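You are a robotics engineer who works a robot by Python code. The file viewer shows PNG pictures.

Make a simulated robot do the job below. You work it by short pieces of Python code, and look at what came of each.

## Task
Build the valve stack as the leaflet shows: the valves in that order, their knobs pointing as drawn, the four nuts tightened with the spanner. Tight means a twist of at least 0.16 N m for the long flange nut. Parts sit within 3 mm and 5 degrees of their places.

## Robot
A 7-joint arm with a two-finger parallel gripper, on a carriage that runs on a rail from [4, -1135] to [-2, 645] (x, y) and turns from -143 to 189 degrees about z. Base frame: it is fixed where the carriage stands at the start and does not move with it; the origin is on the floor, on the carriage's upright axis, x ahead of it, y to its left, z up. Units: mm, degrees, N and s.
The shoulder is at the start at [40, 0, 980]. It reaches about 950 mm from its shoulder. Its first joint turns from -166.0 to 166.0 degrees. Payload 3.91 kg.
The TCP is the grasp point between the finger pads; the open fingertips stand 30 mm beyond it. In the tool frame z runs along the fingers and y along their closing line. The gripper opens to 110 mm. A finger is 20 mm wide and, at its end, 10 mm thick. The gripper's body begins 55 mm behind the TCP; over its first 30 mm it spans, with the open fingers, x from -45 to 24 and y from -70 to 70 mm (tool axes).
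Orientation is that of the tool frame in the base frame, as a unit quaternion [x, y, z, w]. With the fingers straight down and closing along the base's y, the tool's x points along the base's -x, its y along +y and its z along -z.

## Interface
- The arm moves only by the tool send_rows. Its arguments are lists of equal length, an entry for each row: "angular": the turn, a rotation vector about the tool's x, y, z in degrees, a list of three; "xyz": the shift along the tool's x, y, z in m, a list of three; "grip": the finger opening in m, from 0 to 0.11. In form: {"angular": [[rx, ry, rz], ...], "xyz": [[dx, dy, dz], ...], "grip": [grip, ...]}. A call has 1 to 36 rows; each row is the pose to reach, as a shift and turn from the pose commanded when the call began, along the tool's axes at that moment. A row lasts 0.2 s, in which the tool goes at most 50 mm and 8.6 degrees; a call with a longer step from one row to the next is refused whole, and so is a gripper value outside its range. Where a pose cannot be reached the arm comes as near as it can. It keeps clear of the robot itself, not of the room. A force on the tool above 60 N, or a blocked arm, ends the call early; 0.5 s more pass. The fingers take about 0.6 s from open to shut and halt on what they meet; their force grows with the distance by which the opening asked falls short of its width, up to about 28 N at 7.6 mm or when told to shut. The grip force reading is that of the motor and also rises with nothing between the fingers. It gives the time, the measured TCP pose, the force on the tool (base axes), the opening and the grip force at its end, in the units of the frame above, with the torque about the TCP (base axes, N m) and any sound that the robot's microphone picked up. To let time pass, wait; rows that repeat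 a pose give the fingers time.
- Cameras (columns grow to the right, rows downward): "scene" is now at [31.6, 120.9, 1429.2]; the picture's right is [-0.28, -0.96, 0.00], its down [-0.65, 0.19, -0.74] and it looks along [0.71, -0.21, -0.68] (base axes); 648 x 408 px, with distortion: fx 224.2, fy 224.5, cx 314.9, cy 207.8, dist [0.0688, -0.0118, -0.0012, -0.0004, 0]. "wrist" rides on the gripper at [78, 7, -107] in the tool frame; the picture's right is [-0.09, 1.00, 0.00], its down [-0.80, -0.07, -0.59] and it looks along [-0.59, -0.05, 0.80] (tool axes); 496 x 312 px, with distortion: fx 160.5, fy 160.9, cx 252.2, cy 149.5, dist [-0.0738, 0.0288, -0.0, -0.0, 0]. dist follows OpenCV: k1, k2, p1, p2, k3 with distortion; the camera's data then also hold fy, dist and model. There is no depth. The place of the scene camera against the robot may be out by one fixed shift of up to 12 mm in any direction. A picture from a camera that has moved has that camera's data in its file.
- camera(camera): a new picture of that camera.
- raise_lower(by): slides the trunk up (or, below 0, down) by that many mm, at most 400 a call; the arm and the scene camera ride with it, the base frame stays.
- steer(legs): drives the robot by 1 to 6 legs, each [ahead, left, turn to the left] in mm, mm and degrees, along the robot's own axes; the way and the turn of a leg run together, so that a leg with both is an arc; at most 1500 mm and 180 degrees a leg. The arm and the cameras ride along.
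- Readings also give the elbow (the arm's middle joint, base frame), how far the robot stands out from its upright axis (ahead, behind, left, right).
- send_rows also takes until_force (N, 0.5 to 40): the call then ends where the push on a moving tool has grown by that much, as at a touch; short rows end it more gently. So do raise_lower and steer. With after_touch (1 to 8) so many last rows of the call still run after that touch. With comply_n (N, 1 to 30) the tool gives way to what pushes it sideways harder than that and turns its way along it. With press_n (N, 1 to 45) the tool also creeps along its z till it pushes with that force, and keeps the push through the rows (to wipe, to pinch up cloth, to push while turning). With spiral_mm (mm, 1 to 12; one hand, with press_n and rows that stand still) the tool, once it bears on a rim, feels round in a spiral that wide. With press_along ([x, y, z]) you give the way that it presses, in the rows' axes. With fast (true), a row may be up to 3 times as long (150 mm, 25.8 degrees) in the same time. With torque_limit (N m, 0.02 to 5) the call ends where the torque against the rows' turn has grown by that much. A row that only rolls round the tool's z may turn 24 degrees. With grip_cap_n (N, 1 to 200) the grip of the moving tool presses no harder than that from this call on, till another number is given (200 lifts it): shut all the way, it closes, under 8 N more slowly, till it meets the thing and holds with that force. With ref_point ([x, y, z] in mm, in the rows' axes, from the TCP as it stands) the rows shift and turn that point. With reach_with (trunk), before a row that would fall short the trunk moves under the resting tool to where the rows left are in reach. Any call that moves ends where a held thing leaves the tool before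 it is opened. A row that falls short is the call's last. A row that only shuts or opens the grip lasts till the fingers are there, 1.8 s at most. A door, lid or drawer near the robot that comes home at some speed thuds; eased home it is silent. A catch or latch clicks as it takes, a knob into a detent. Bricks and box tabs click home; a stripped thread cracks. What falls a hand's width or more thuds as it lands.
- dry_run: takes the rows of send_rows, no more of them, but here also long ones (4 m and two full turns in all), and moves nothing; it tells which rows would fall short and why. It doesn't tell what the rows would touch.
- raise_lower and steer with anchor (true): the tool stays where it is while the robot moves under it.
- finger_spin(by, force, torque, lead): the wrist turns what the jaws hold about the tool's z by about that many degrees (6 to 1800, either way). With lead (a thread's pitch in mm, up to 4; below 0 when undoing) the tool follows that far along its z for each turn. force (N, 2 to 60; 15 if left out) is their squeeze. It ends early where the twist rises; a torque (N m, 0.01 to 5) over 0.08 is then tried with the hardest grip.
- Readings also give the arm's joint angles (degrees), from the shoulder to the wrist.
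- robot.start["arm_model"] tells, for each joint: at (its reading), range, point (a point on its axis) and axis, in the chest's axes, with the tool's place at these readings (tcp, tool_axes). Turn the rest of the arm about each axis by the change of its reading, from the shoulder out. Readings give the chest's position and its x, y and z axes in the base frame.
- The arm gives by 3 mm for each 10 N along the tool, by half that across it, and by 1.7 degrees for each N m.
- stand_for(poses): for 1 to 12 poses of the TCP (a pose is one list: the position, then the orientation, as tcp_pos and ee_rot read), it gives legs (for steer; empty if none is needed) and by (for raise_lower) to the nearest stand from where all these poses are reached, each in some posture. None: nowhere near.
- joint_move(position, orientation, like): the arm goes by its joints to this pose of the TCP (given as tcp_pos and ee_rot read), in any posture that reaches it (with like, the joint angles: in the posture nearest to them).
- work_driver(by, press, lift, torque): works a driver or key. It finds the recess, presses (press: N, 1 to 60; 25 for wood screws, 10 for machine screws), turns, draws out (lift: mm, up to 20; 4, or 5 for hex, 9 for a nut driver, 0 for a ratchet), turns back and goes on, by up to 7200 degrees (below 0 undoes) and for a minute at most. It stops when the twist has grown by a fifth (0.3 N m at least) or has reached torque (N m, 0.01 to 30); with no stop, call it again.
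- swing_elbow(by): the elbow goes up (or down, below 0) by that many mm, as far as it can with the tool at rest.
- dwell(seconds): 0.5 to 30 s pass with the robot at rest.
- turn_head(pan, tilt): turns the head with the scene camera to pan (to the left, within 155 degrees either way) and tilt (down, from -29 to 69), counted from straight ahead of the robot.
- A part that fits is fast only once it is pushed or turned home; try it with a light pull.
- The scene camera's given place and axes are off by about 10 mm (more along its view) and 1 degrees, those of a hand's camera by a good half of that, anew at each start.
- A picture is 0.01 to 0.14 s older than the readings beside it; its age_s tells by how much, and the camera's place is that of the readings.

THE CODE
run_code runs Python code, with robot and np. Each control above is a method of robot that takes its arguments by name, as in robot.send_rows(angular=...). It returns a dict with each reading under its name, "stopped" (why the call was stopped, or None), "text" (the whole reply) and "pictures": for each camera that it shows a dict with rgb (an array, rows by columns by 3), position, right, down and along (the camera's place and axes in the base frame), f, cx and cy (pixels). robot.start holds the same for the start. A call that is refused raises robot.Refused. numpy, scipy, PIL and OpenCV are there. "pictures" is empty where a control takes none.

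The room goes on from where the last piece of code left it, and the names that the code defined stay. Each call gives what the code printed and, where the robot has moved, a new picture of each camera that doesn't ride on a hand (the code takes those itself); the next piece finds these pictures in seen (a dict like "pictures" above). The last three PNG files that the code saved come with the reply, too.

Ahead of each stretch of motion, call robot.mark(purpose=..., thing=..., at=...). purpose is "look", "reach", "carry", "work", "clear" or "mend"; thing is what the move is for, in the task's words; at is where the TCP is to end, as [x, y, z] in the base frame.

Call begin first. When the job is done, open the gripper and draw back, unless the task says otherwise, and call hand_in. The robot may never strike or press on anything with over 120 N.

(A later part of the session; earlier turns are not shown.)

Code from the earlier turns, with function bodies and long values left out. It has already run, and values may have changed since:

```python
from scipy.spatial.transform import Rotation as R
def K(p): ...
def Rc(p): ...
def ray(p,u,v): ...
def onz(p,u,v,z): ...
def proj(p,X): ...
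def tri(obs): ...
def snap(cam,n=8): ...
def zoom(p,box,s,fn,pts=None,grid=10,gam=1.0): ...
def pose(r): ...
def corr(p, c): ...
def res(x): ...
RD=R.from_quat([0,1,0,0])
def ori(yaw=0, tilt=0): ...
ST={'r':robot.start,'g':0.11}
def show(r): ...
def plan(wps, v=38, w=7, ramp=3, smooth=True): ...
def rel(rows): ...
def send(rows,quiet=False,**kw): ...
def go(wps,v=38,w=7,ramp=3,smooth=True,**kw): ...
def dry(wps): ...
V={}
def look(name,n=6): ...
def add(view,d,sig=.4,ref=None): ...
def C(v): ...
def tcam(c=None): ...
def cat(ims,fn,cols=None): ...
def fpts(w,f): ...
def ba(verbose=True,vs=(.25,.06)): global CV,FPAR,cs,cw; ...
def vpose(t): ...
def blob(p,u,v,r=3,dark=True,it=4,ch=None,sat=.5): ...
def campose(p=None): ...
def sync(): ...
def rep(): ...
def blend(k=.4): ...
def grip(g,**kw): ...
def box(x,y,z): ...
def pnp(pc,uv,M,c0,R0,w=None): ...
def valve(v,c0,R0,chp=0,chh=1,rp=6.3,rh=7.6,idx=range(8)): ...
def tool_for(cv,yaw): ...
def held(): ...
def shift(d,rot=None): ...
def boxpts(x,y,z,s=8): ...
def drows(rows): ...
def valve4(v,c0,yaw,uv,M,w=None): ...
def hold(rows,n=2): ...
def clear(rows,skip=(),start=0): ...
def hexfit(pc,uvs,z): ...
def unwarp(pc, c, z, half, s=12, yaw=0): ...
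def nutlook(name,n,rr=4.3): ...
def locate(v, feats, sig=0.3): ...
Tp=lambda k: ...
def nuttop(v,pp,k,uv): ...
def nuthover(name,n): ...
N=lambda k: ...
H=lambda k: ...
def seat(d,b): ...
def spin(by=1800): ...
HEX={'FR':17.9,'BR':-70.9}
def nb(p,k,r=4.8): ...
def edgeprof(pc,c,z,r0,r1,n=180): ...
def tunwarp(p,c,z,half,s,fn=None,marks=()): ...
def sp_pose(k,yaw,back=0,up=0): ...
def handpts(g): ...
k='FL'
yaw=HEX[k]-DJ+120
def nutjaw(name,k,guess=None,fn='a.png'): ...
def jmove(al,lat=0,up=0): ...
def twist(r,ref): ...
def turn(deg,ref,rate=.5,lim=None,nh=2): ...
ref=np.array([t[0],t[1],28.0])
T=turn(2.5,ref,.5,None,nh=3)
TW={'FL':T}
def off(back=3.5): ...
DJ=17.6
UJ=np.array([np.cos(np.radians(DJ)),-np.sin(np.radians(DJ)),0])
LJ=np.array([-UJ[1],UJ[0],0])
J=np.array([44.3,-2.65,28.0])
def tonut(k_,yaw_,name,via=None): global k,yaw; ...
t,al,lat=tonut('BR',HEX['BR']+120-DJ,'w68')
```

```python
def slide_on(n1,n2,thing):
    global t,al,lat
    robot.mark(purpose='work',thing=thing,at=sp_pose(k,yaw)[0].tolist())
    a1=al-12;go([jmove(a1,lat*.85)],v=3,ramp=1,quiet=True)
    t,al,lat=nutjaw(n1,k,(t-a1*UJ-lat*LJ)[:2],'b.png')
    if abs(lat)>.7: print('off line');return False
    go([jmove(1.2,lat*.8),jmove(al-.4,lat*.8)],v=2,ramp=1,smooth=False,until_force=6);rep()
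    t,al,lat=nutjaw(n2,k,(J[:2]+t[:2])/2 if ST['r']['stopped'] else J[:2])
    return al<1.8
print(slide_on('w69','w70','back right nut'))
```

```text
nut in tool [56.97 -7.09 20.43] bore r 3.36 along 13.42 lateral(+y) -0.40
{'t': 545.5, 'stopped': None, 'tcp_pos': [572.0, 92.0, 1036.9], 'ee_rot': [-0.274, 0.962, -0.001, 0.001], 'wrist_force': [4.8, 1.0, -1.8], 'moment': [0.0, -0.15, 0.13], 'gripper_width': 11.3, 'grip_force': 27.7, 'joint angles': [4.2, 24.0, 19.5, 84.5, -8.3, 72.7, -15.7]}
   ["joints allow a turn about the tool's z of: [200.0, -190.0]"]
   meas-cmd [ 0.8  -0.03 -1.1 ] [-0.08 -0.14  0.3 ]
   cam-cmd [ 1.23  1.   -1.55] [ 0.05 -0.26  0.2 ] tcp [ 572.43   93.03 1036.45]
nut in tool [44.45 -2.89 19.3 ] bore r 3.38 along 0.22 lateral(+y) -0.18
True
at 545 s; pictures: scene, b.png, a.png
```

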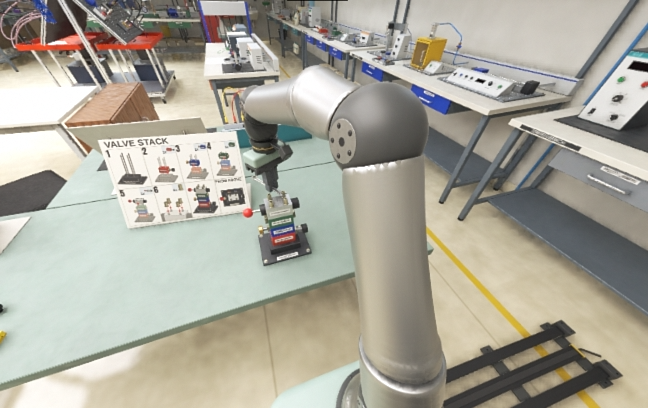

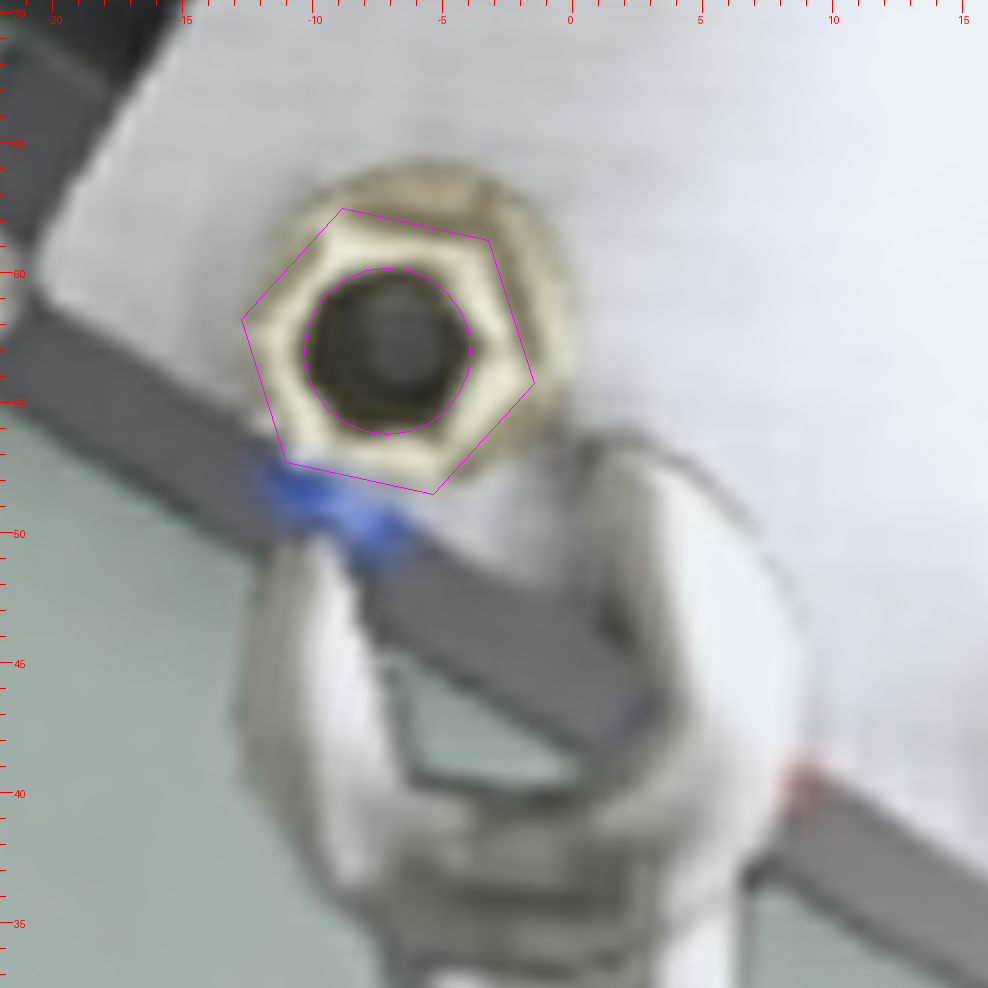

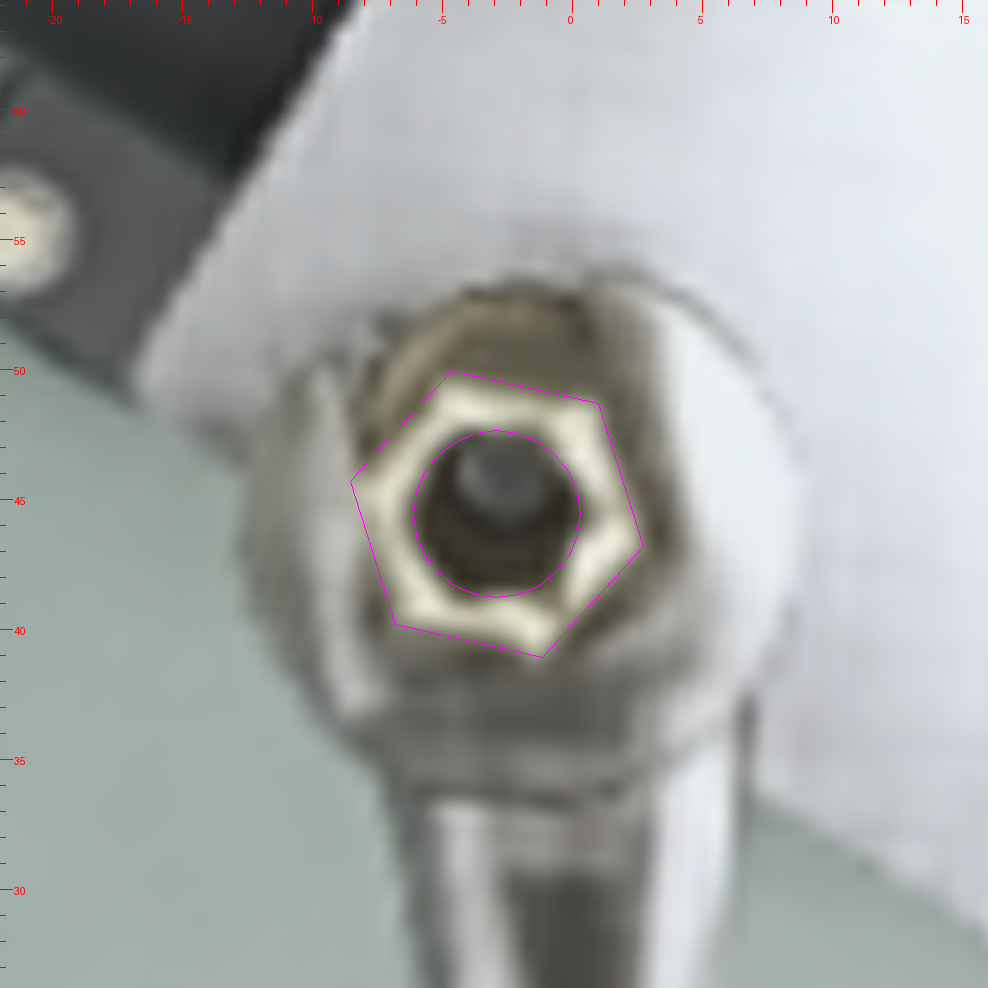

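```python
ref=np.array([t[0],t[1],28.0]);twist(ST['r'],ref)
T=turn(22,ref,1.4,.25)
t,al,lat=nutjaw('w71',k,t[:2])
```

```text
t 545.5 yaw 31.80  twist 0.042  (Mz 0.13 F [ 4.8  1.  -1.8]) width 11.3 None 
t 549.1 yaw 9.98  twist 0.246  (Mz 0.16 F [ 4.85  3.16 -0.28]) width 11.4 None 
nut in tool [44.19 -3.11 21.3 ] bore r 3.40 along 0.04 lateral(+y) -0.47
at 549 s; pictures: scene, a.png
```

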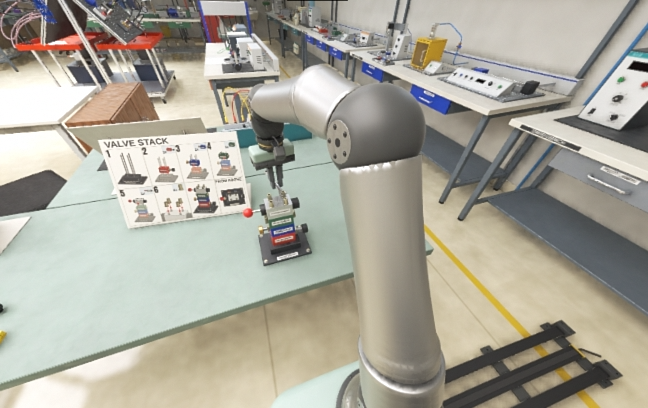

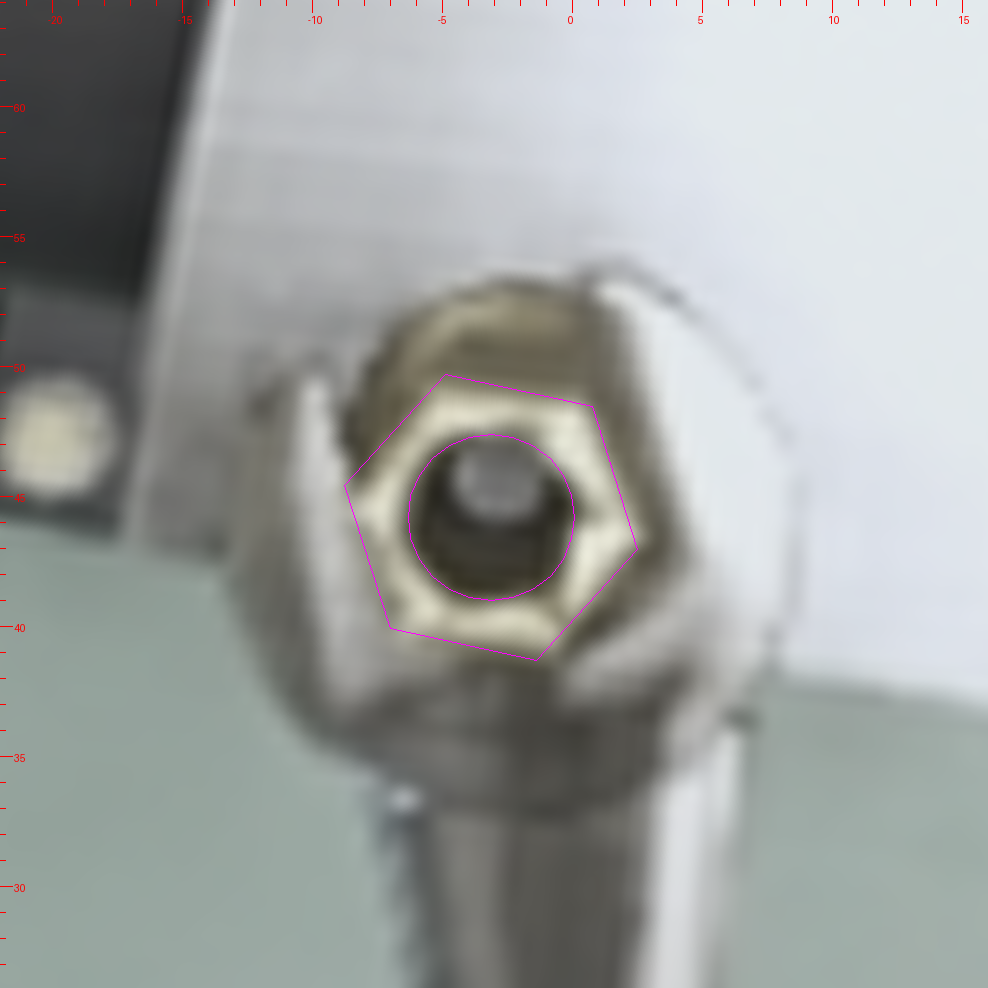

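```python
T=turn(6,ref,.7,.13)
```

```text
t 551.4 yaw 4.13  twist 0.336  (Mz 0.24 F [ 0.79  2.28 -0.6 ]) width 11.4 None
at 552 s; pictures: scene
```

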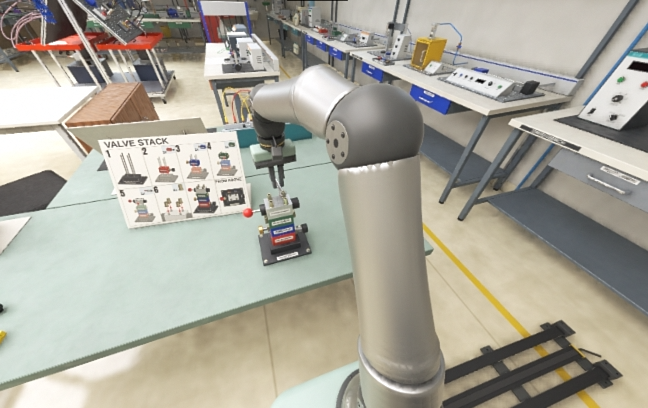

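```python
TW['BR']=T
robot.mark(purpose='clear',thing='back right nut',at=sp_pose(k,7,16)[0].tolist())
go(off(),v=4,w=1.8,ramp=1,smooth=False,until_force=8);rep()
assert not ST['r']['stopped']
t,al,lat=nutjaw('w72',k,(t+16*UJ)[:2],'b.png')
tunwarp(V['w72'],(45,0),26,15,28,'c.png')
blend(.6)
k='BL';yaw=HEX[k]+120-DJ
P,q=sp_pose(k,yaw,20)
rows=plan([((ST['p']+P)/2+[5,0,0],ori(12),None),(P,q,None)],v=12,ramp=2)
m=clear(rows,start=1)
if m>=3:
    robot.mark(purpose='carry',thing='spanner',at=P.tolist())
    send(rows);rep();t,al,lat=nutjaw('w73',k)
```

```text
{'t': 553.3, 'stopped': None, 'tcp_pos': [591.6, 81.2, 1038.6], 'ee_rot': [-0.063, 0.998, 0.002, 0.0], 'wrist_force': [0.1, -0.3, -0.4], 'moment': [-0.02, 0.0, 0.0], 'gripper_width': 11.3, 'grip_force': 28.2, 'joint angles': [1.6, 26.6, 14.2, 79.8, -6.4, 74.2, 5.7]}
   ["joints allow a turn about the tool's z of: [180.0, -210.0]"]
   meas-cmd [-1.76 -1.78  0.78] [ 0.21  0.24 -0.26]
   cam-cmd [-0.13 -2.63 -0.4 ] [ 0.24  0.08 -0.18] tcp [ 593.23   80.36 1037.42]
nut in tool [57.82 -6.93 20.22] bore r 3.41 along 14.18 lateral(+y) 0.01
7 rows {'stack': (7, 5), 'plug': (55, 6), 'cap': (12, 5), 'ball': (19, 6), 'nFL': (35, 5), 'nFR': (38, 1), 'nBL': (4, 2), 'nBR': (7, 1)}
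{'t': 555.1, 'stopped': None, 'tcp_pos': [595.1, 133.8, 1039.6], 'ee_rot': [-0.147, 0.989, -0.001, 0.0], 'wrist_force': [0.4, -0.1, -0.6], 'moment': [-0.02, 0.02, 0.01], 'gripper_width': 11.3, 'grip_force': 28.2, 'joint angles': [-2.8, 29.0, 16.6, 76.2, -8.3, 76.0, 2.6]}
   ["joints allow a turn about the tool's z of: [180.0, -200.0]"]
   meas-cmd [1.65 0.01 1.6 ] [-0.11 -0.02 -0.09]
   cam-cmd [ 2.71  0.23 -0.71] [-0.19  0.04 -0.4 ] tcp [ 596.17  134.02 1037.29]
nut in tool [64.71 -9.14 20.09] bore r 3.37 along 21.42 lateral(+y) -0.02
at 555 s; pictures: scene, b.png, c.png, a.png
```

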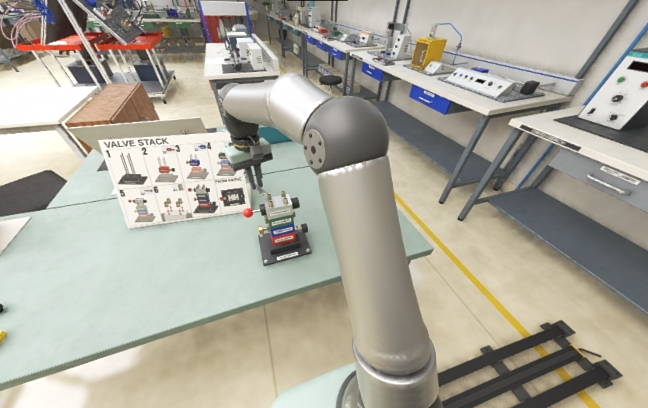

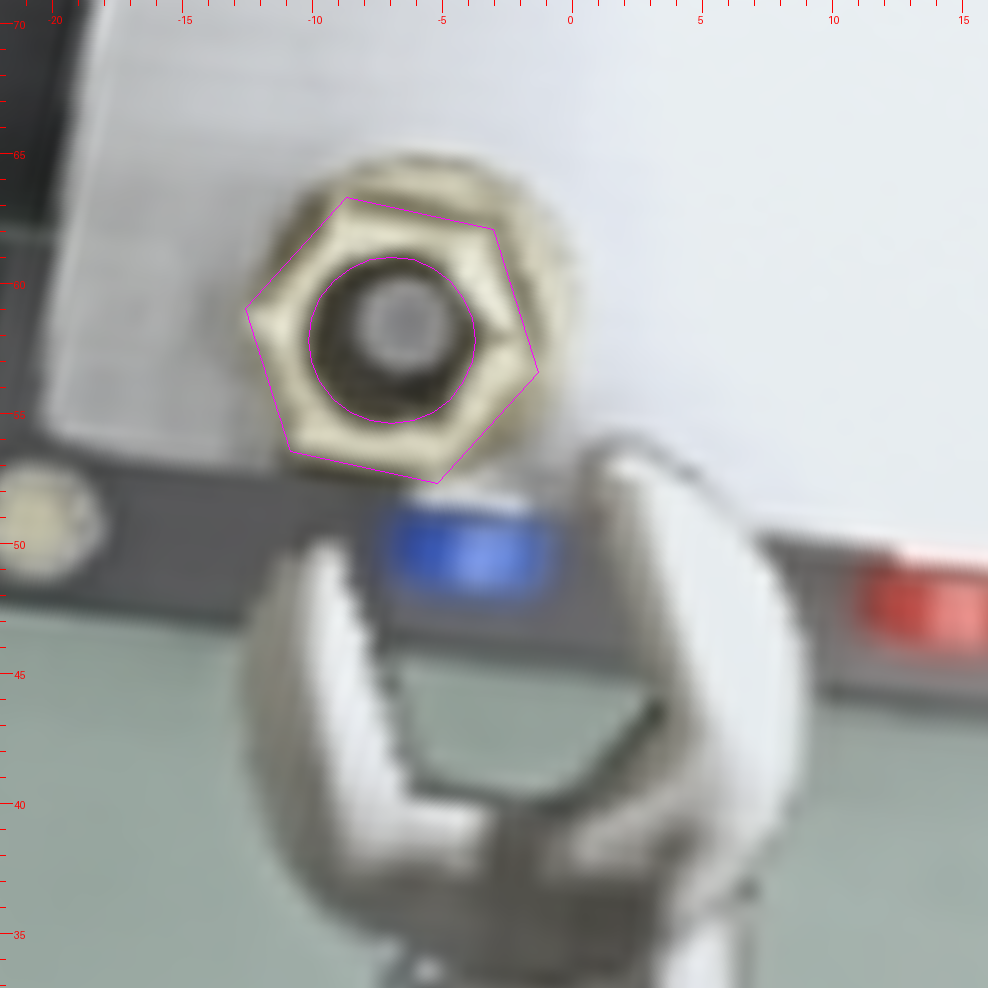

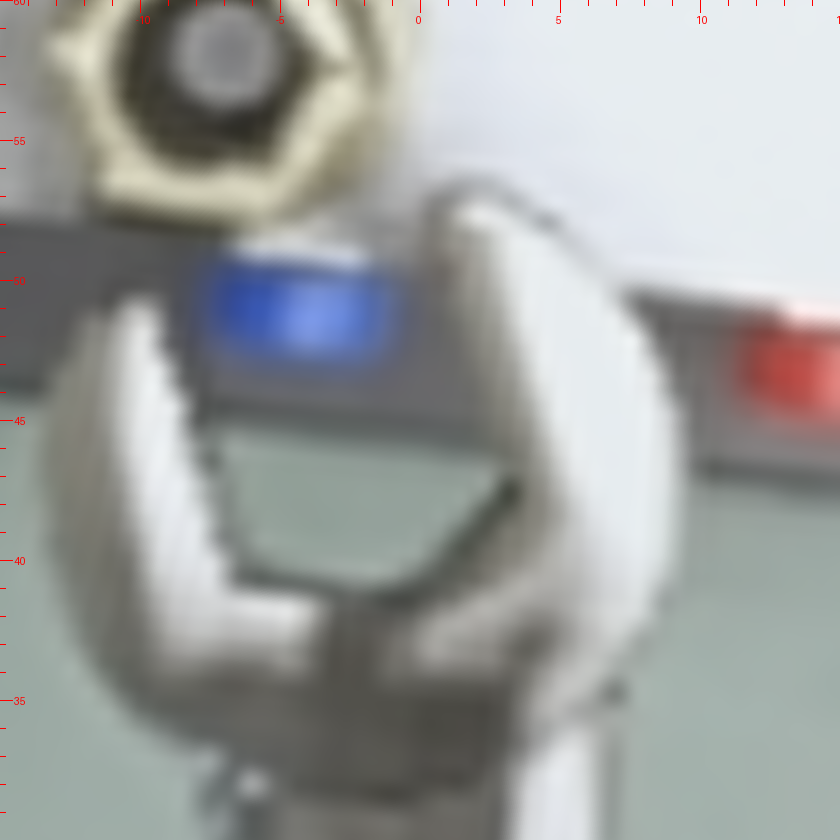

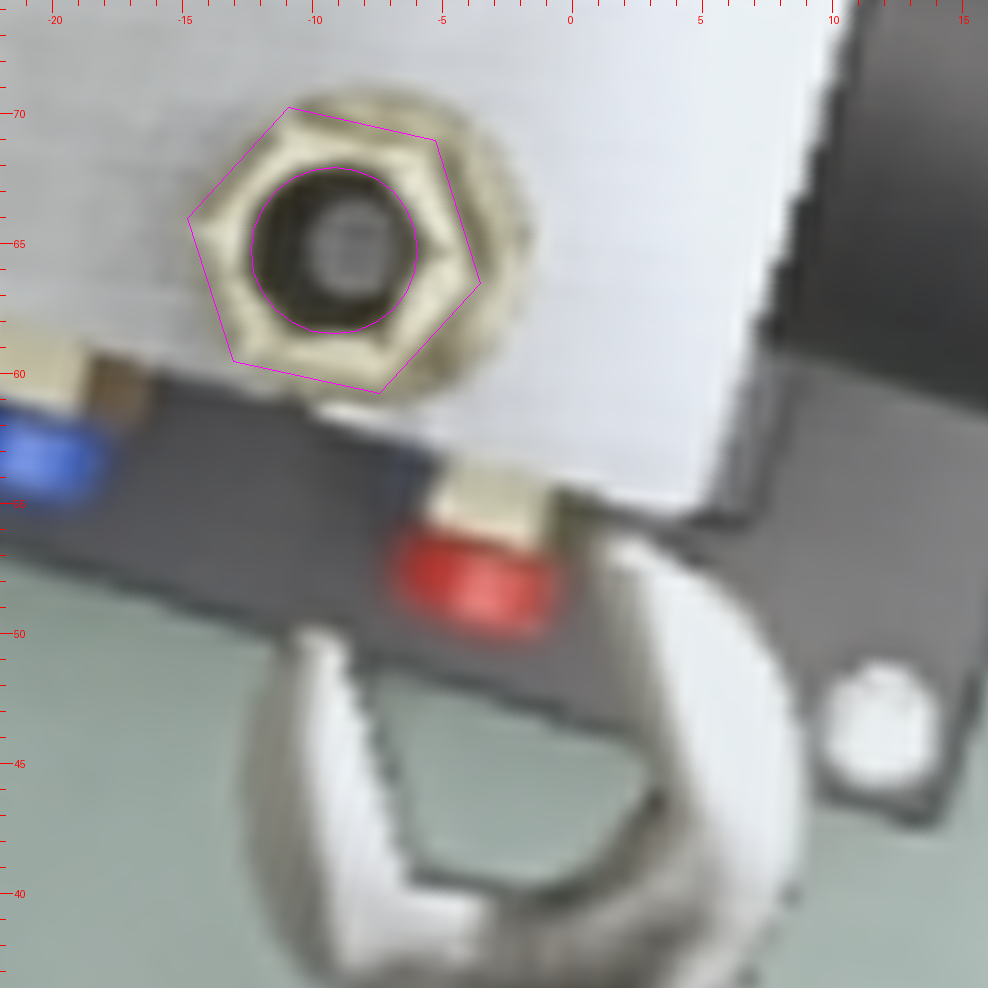

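```python
def tighten():
    global ref,T
    ref=np.array([t[0],t[1],28.0]);twist(ST['r'],ref)
    T=turn(22,ref,1.4,.25);tot=22
    while T<.27 and not ST['r']['stopped'] and tot<45:
        d=6 if T<.22 else 4.5
        T=turn(d,ref,.7,.14);tot+=d
    return T
ok=slide_on('w74','w75','back left nut');print(ok)
if ok:
    tighten();t,al,lat=nutjaw('w76',k,t[:2],'c.png')
```

```text
nut in tool [55.3  -5.51 20.69] bore r 3.36 along 11.35 lateral(+y) 0.60
{'t': 557.8, 'stopped': None, 'tcp_pos': [577.1, 122.5, 1039.7], 'ee_rot': [-0.145, 0.989, -0.001, -0.001], 'wrist_force': [-1.0, 1.3, 0.0], 'moment': [0.02, 0.02, -0.06], 'gripper_width': 11.3, 'grip_force': 28.4, 'joint angles': [-1.2, 25.8, 16.6, 81.2, -7.5, 74.2, 1.6]}
   ["joints allow a turn about the tool's z of: [180.0, -210.0]"]
   meas-cmd [ 0.68 -0.11  1.7 ] [-0.13  0.1  -0.32]
   cam-cmd [ 2.05 -0.73  1.03] [-0.06  0.04 -0.39] tcp [ 578.47  121.89 1039.03]
nut in tool [44.67 -2.49 21.3 ] bore r 3.43 along 0.30 lateral(+y) 0.27
True
t 557.8 yaw 16.68  twist 0.010  (Mz -0.06 F [-1.   1.3  0. ]) width 11.3 None 
t 562.7 yaw -4.93  twist 0.095  (Mz 0.08 F [1.19 0.29 0.22]) width 11.4 None 
t 565.8 yaw -11.02  twist 0.255  (Mz 0.12 F [2.8  2.66 0.46]) width 11.4 None 
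t 568.5 yaw -15.51  twist 0.247  (Mz 0.12 F [ 1.53  2.57 -1.5 ]) width 11.4 None 
t 570.8 yaw -20.39  twist 0.339  (Mz 0.22 F [ 3.78  1.61 -0.96]) width 11.4 None 
nut in tool [44.44 -3.21 20.94] bore r 3.42 along 0.30 lateral(+y) -0.49
at 571 s; pictures: scene, b.png, a.png, c.png
```

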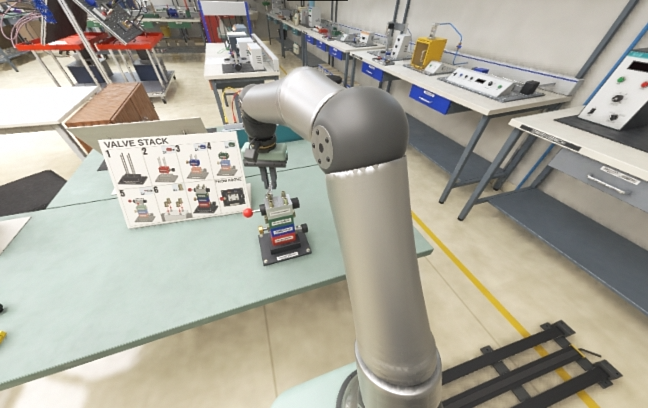

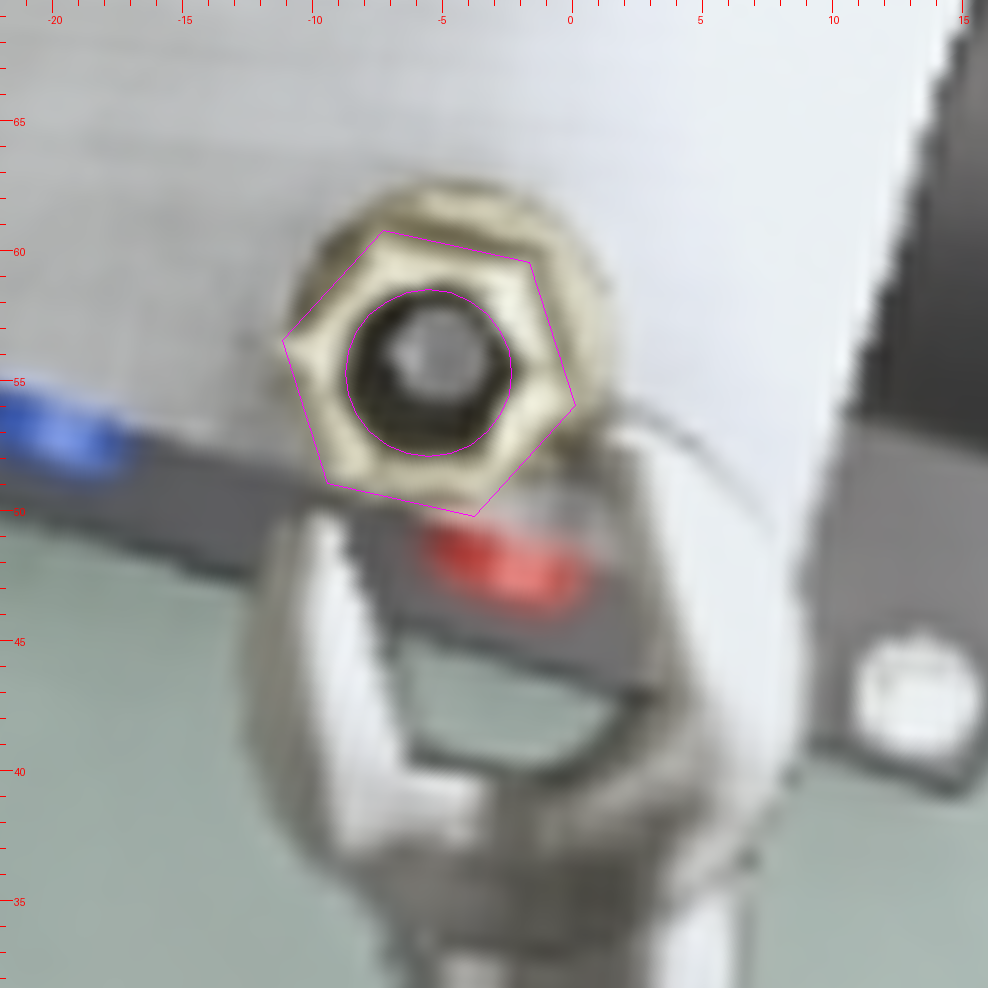

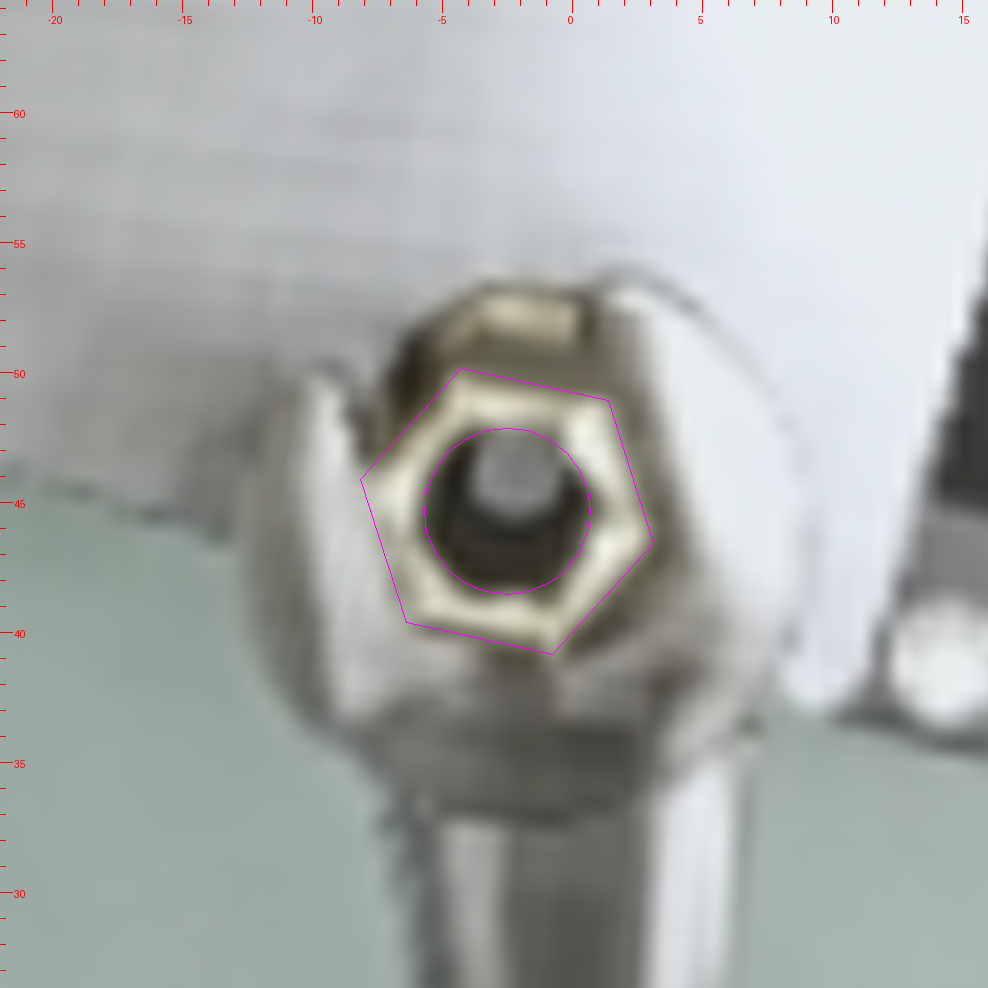

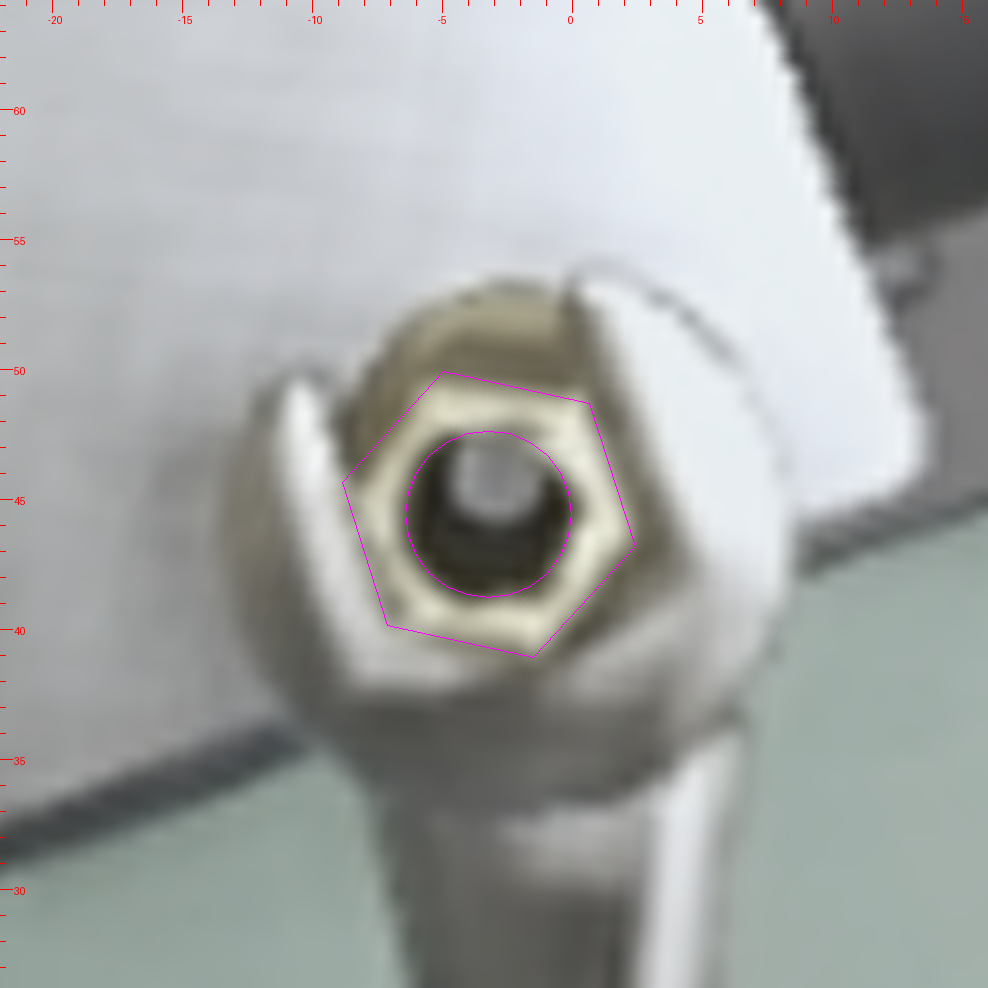

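```python
TW['BL']=T
robot.mark(purpose='clear',thing='back left nut',at=sp_pose(k,-17,16)[0].tolist())
go(off(),v=4,w=1.8,ramp=1,smooth=False,until_force=8);rep()
assert not ST['r']['stopped']
t,al,lat=nutjaw('w77',k,(t+16*UJ)[:2],'b.png')
blend(.6)
t,al,lat=tonut('FR',HEX['FR']-60-DJ,'w78')
```

```text
{'t': 572.6, 'stopped': None, 'tcp_pos': [594.3, 96.8, 1038.5], 'ee_rot': [0.146, 0.989, 0.001, -0.003], 'wrist_force': [0.8, 0.1, -0.3], 'moment': [0.02, 0.01, 0.0], 'gripper_width': 11.3, 'grip_force': 27.2, 'joint angles': [-3.6, 27.2, 9.3, 78.3, -4.2, 75.0, 29.9]}
   ["joints allow a turn about the tool's z of: [150.0, -240.0]"]
   meas-cmd [-1.15 -0.87  0.37] [0.18 0.19 0.03]
   cam-cmd [-1.01 -0.66 -1.1 ] [ 0.04  0.15 -0.13] tcp [ 594.45   97.01 1037.04]
nut in tool [58.89 -7.55 19.84] bore r 3.37 along 15.39 lateral(+y) -0.26
12 rows {'stack': (7, 11), 'plug': (54, 11), 'cap': (11, 11), 'ball': (36, 1), 'nFL': (29, 4), 'nFR': (4, 10), 'nBL': (4, 1), 'nBR': (2, 10)}
Traceback (most recent call last):
  File "code98", line 8, in <module>
    t,al,lat=tonut('FR',HEX['FR']-60-DJ,'w78')
             ~~~~~^^^^^^^^^^^^^^^^^^^^^^^^^^^^
  File "code92", line 10, in tonut
    m=clear(rows,start=1);assert m>=3
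                                 ^^^^
AssertionError
at 573 s; pictures: scene, b.png
```

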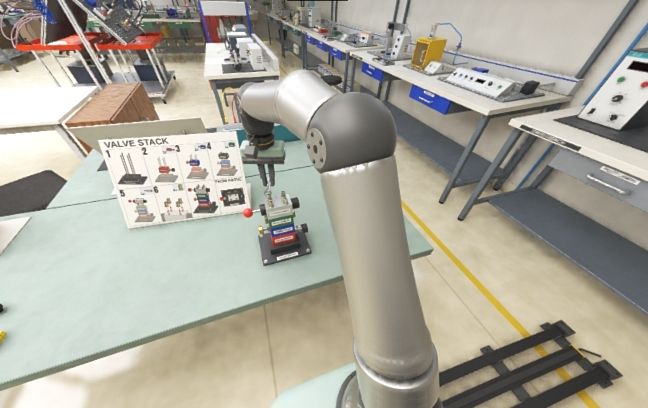

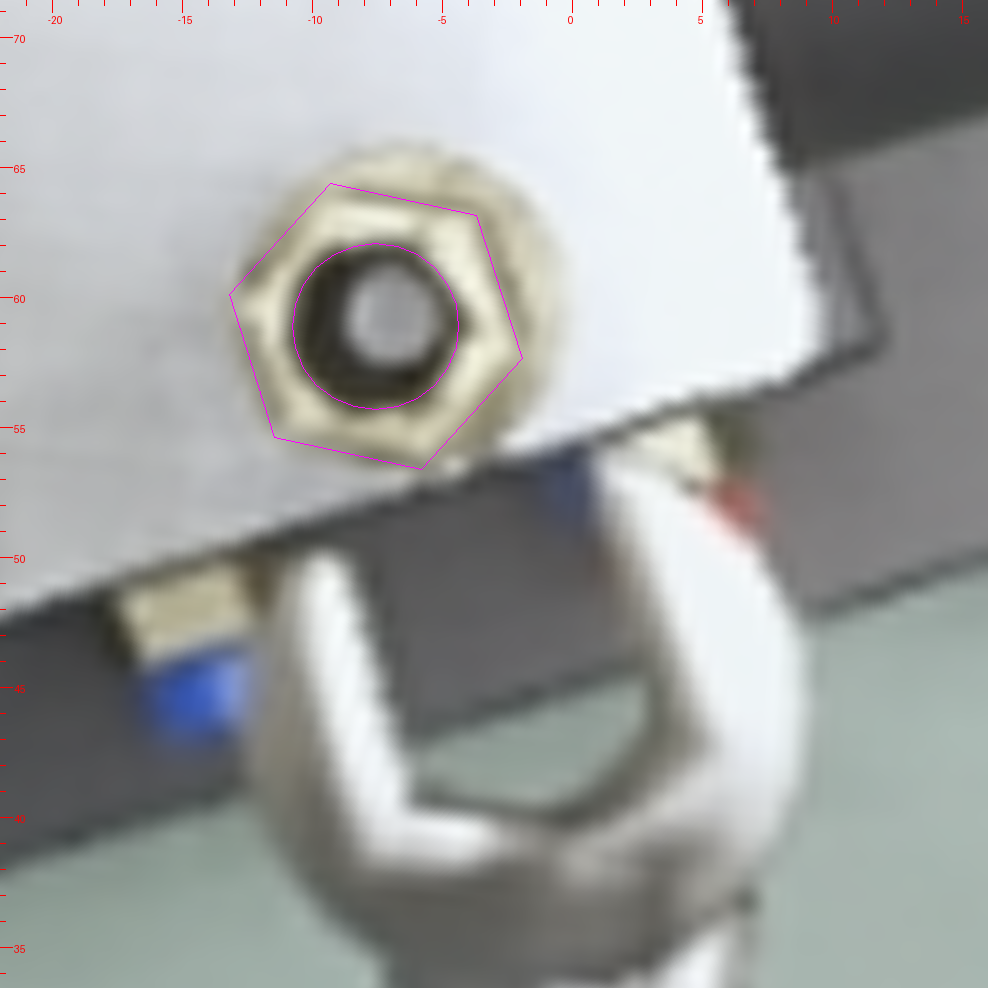

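```python
P,q=sp_pose(k,yaw,19);y0=(ST['R']*RD.inv()).as_euler('xyz',degrees=True)[2]
robot.mark(purpose='carry',thing='spanner',at=P.tolist())
p0=ST['p'];mid=(p0+P)/2+[8,-5,0];mid[2]=1062
rows=plan([(p0+[3,0,19],ori(y0-2),None),(mid,ori((y0+yaw)/2),None),(P+[0,0,17],q,None)],v=18,w=6.5,ramp=3)
assert clear(rows,start=1)>=3
send(rows,quiet=True);rep();blend(.4)
go([(P,q,None)],v=5,ramp=1,until_force=2.5);rep()
t,al,lat=nutjaw('w78',k)
```

```text
10 rows {'stack': (23, 1), 'cap': (28, 1), 'ball': (38, 1), 'nFL': (33, 3), 'nFR': (7, 9), 'nBL': (6, 1), 'nBR': (6, 9)}
   cam-cmd [-0.22 -0.97  0.96] [-0.19  0.12  0.27] tcp [ 542.11   15.83 1055.96]
{'t': 576.3, 'stopped': None, 'tcp_pos': [542.4, 15.1, 1039.1], 'ee_rot': [0.495, 0.869, -0.001, 0.001], 'wrist_force': [0.5, 0.4, -1.8], 'moment': [0.04, -0.01, 0.02], 'gripper_width': 11.3, 'grip_force': 28.2, 'joint angles': [-1.9, 17.7, 0.0, 92.2, -0.1, 70.1, 61.2]}
   ["joints allow a turn about the tool's z of: [120.0, -280.0]"]
   meas-cmd [ 0.06 -1.7   1.1 ] [-0.16 -0.04  0.37]
   cam-cmd [ 0.31 -0.66  0.26] [-0.15  0.05  0.35] tcp [ 542.64   16.14 1038.26]
nut in tool [63.04 -7.58 21.06] bore r 3.40 along 19.35 lateral(+y) 0.97
at 576 s; pictures: scene, a.png
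```

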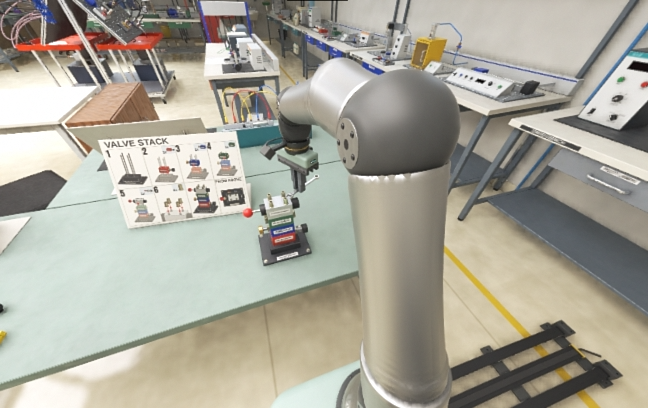

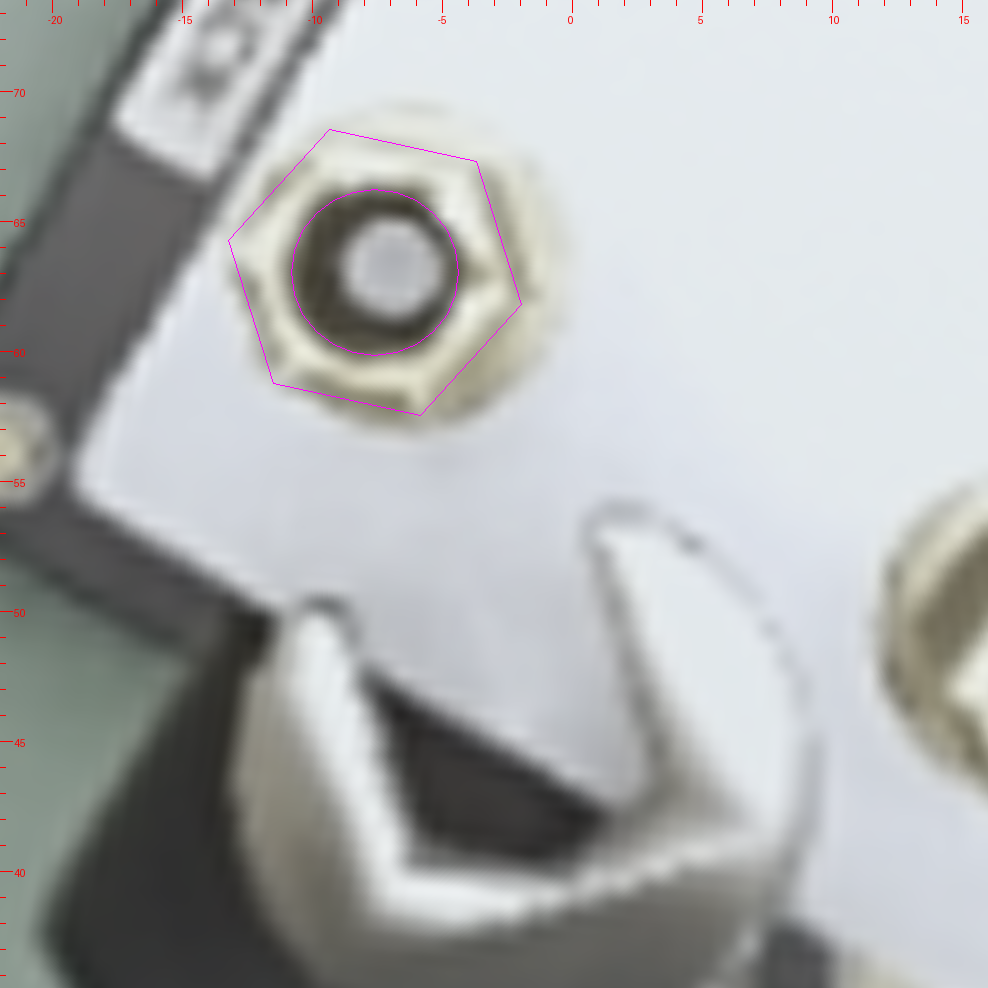

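```python
ok=slide_on('w79','w80','front right nut');print(ok)
if ok:
    tighten();t,al,lat=nutjaw('w81',k,t[:2],'c.png')
```

```text
nut in tool [55.85 -6.35 20.95] bore r 3.39 along 12.13 lateral(+y) -0.03
{'t': 578.8, 'stopped': "stopped in row 4: the force on the tool changed by as much as was asked; the commanded pose now lies on the row's line, as far along as the tool got", 'tcp_pos': [535.9, 22.5, 1038.1], 'ee_rot': [0.492, 0.87, -0.005, 0.002], 'wrist_force': [-2.8, -2.9, 0.3], 'moment': [-0.03, 0.06, 0.17], 'gripper_width': 11.3, 'grip_force': 28.3, 'joint angles': [-2.8, 16.8, 0.2, 93.5, -0.6, 69.7, 62.2]}
   ["joints allow a turn about the tool's z of: [120.0, -280.0]", "stopped in row 4: the force on the tool changed by as much as was asked; the commanded pose now lies on the row's line, as far along as the tool got"]
   meas-cmd [0. 0. 0.] [0. 0. 0.]
   cam-cmd [ 0.56  0.08 -0.  ] [ 0.   -0.16 -0.07] tcp [ 536.46   22.58 1038.1 ]
nut in tool [53.74 -5.45 20.9 ] bore r 3.42 along 9.85 lateral(+y) 0.19
False
at 579 s; pictures: scene, b.png, a.png
```

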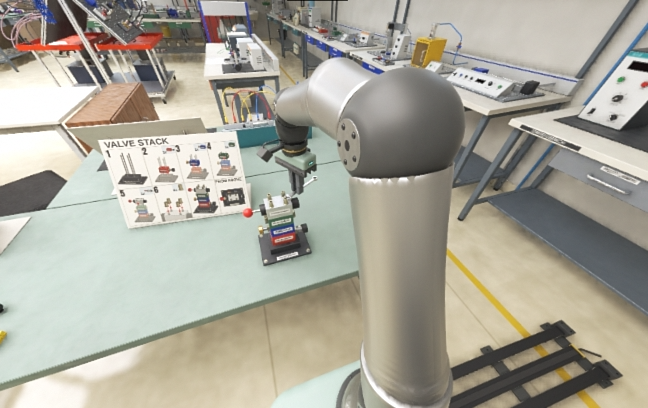

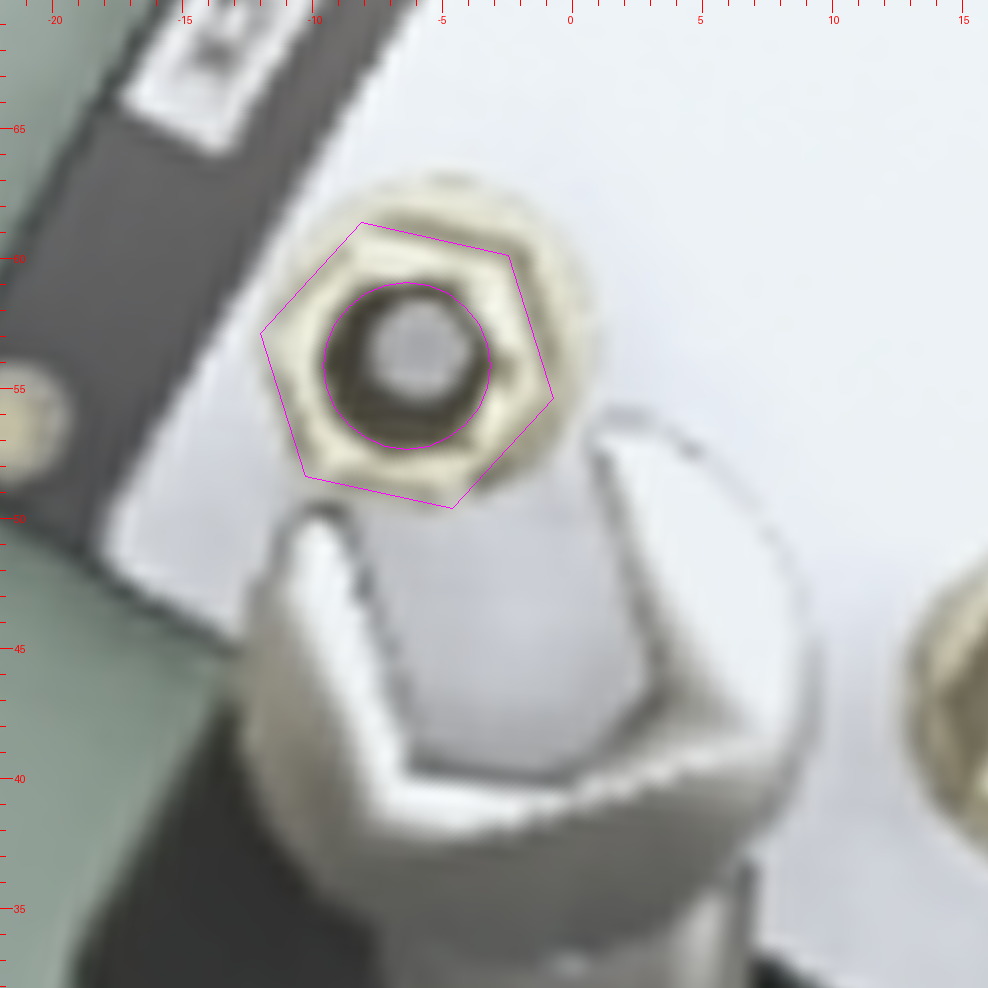

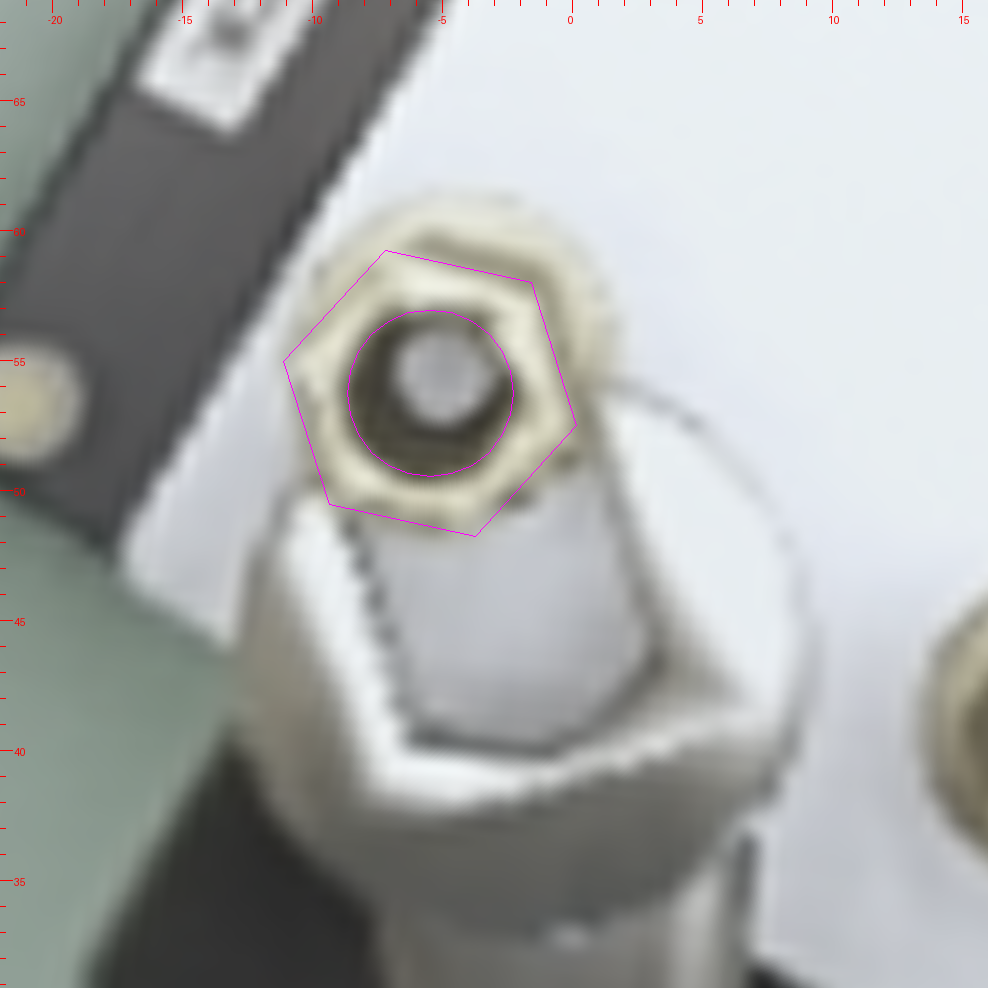

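```python
go([jmove(1.0,-.45),jmove(al-.5,-.45)],v=2,ramp=1,smooth=False,until_force=8);rep()
t,al,lat=nutjaw('w80',k,(J[:2]+t[:2])/2 if ST['r']['stopped'] else J[:2])
if al<1.8:
    tighten();t,al,lat=nutjaw('w81',k,t[:2],'c.png')
```

```text
{'t': 580.3, 'stopped': None, 'tcp_pos': [528.9, 28.2, 1038.4], 'ee_rot': [0.497, 0.868, 0.002, 0.001], 'wrist_force': [0.8, 0.3, -0.3], 'moment': [0.04, -0.02, -0.08], 'gripper_width': 11.3, 'grip_force': 28.1, 'joint angles': [-3.0, 15.7, 0.3, 95.1, -0.1, 69.1, 63.0]}
   ["joints allow a turn about the tool's z of: [110.0, -290.0]"]
   meas-cmd [ 0.31 -0.14  0.35] [ 0.75 -0.3  -0.61]
   cam-cmd [-1.19 -0.78  1.85] [ 0.7  -0.28 -0.78] tcp [ 527.4    27.56 1039.9 ]
nut in tool [45.84 -2.57 21.3 ] bore r 3.43 along 1.44 lateral(+y) 0.54
t 580.3 yaw -59.59  twist -0.042  (Mz -0.08 F [ 0.8  0.3 -0.3]) width 11.3 None 
t 584.0 yaw -81.65  twist 0.120  (Mz -0.06 F [ 3.99  0.07 -0.16]) width 11.3 None 
t 587.5 yaw -87.65  twist 0.217  (Mz -0.01 F [ 5.13 -1.85 -0.07]) width 11.3 None 
['stopped in row 4: the torque grew by the amount asked; the commanded pose is now the measured one']
t 589.5 yaw -89.43  twist 0.038  (Mz 0.03 F [ 0.2 -0.5 -0.4]) width 11.3 stopped in row 4: the torque grew by the amount asked; the commanded pose is now the measured one 
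nut in tool [46.05 -3.12 20.4 ] bore r 3.41 along 1.81 lateral(+y) 0.09
at 590 s; pictures: scene, a.png, c.png
```

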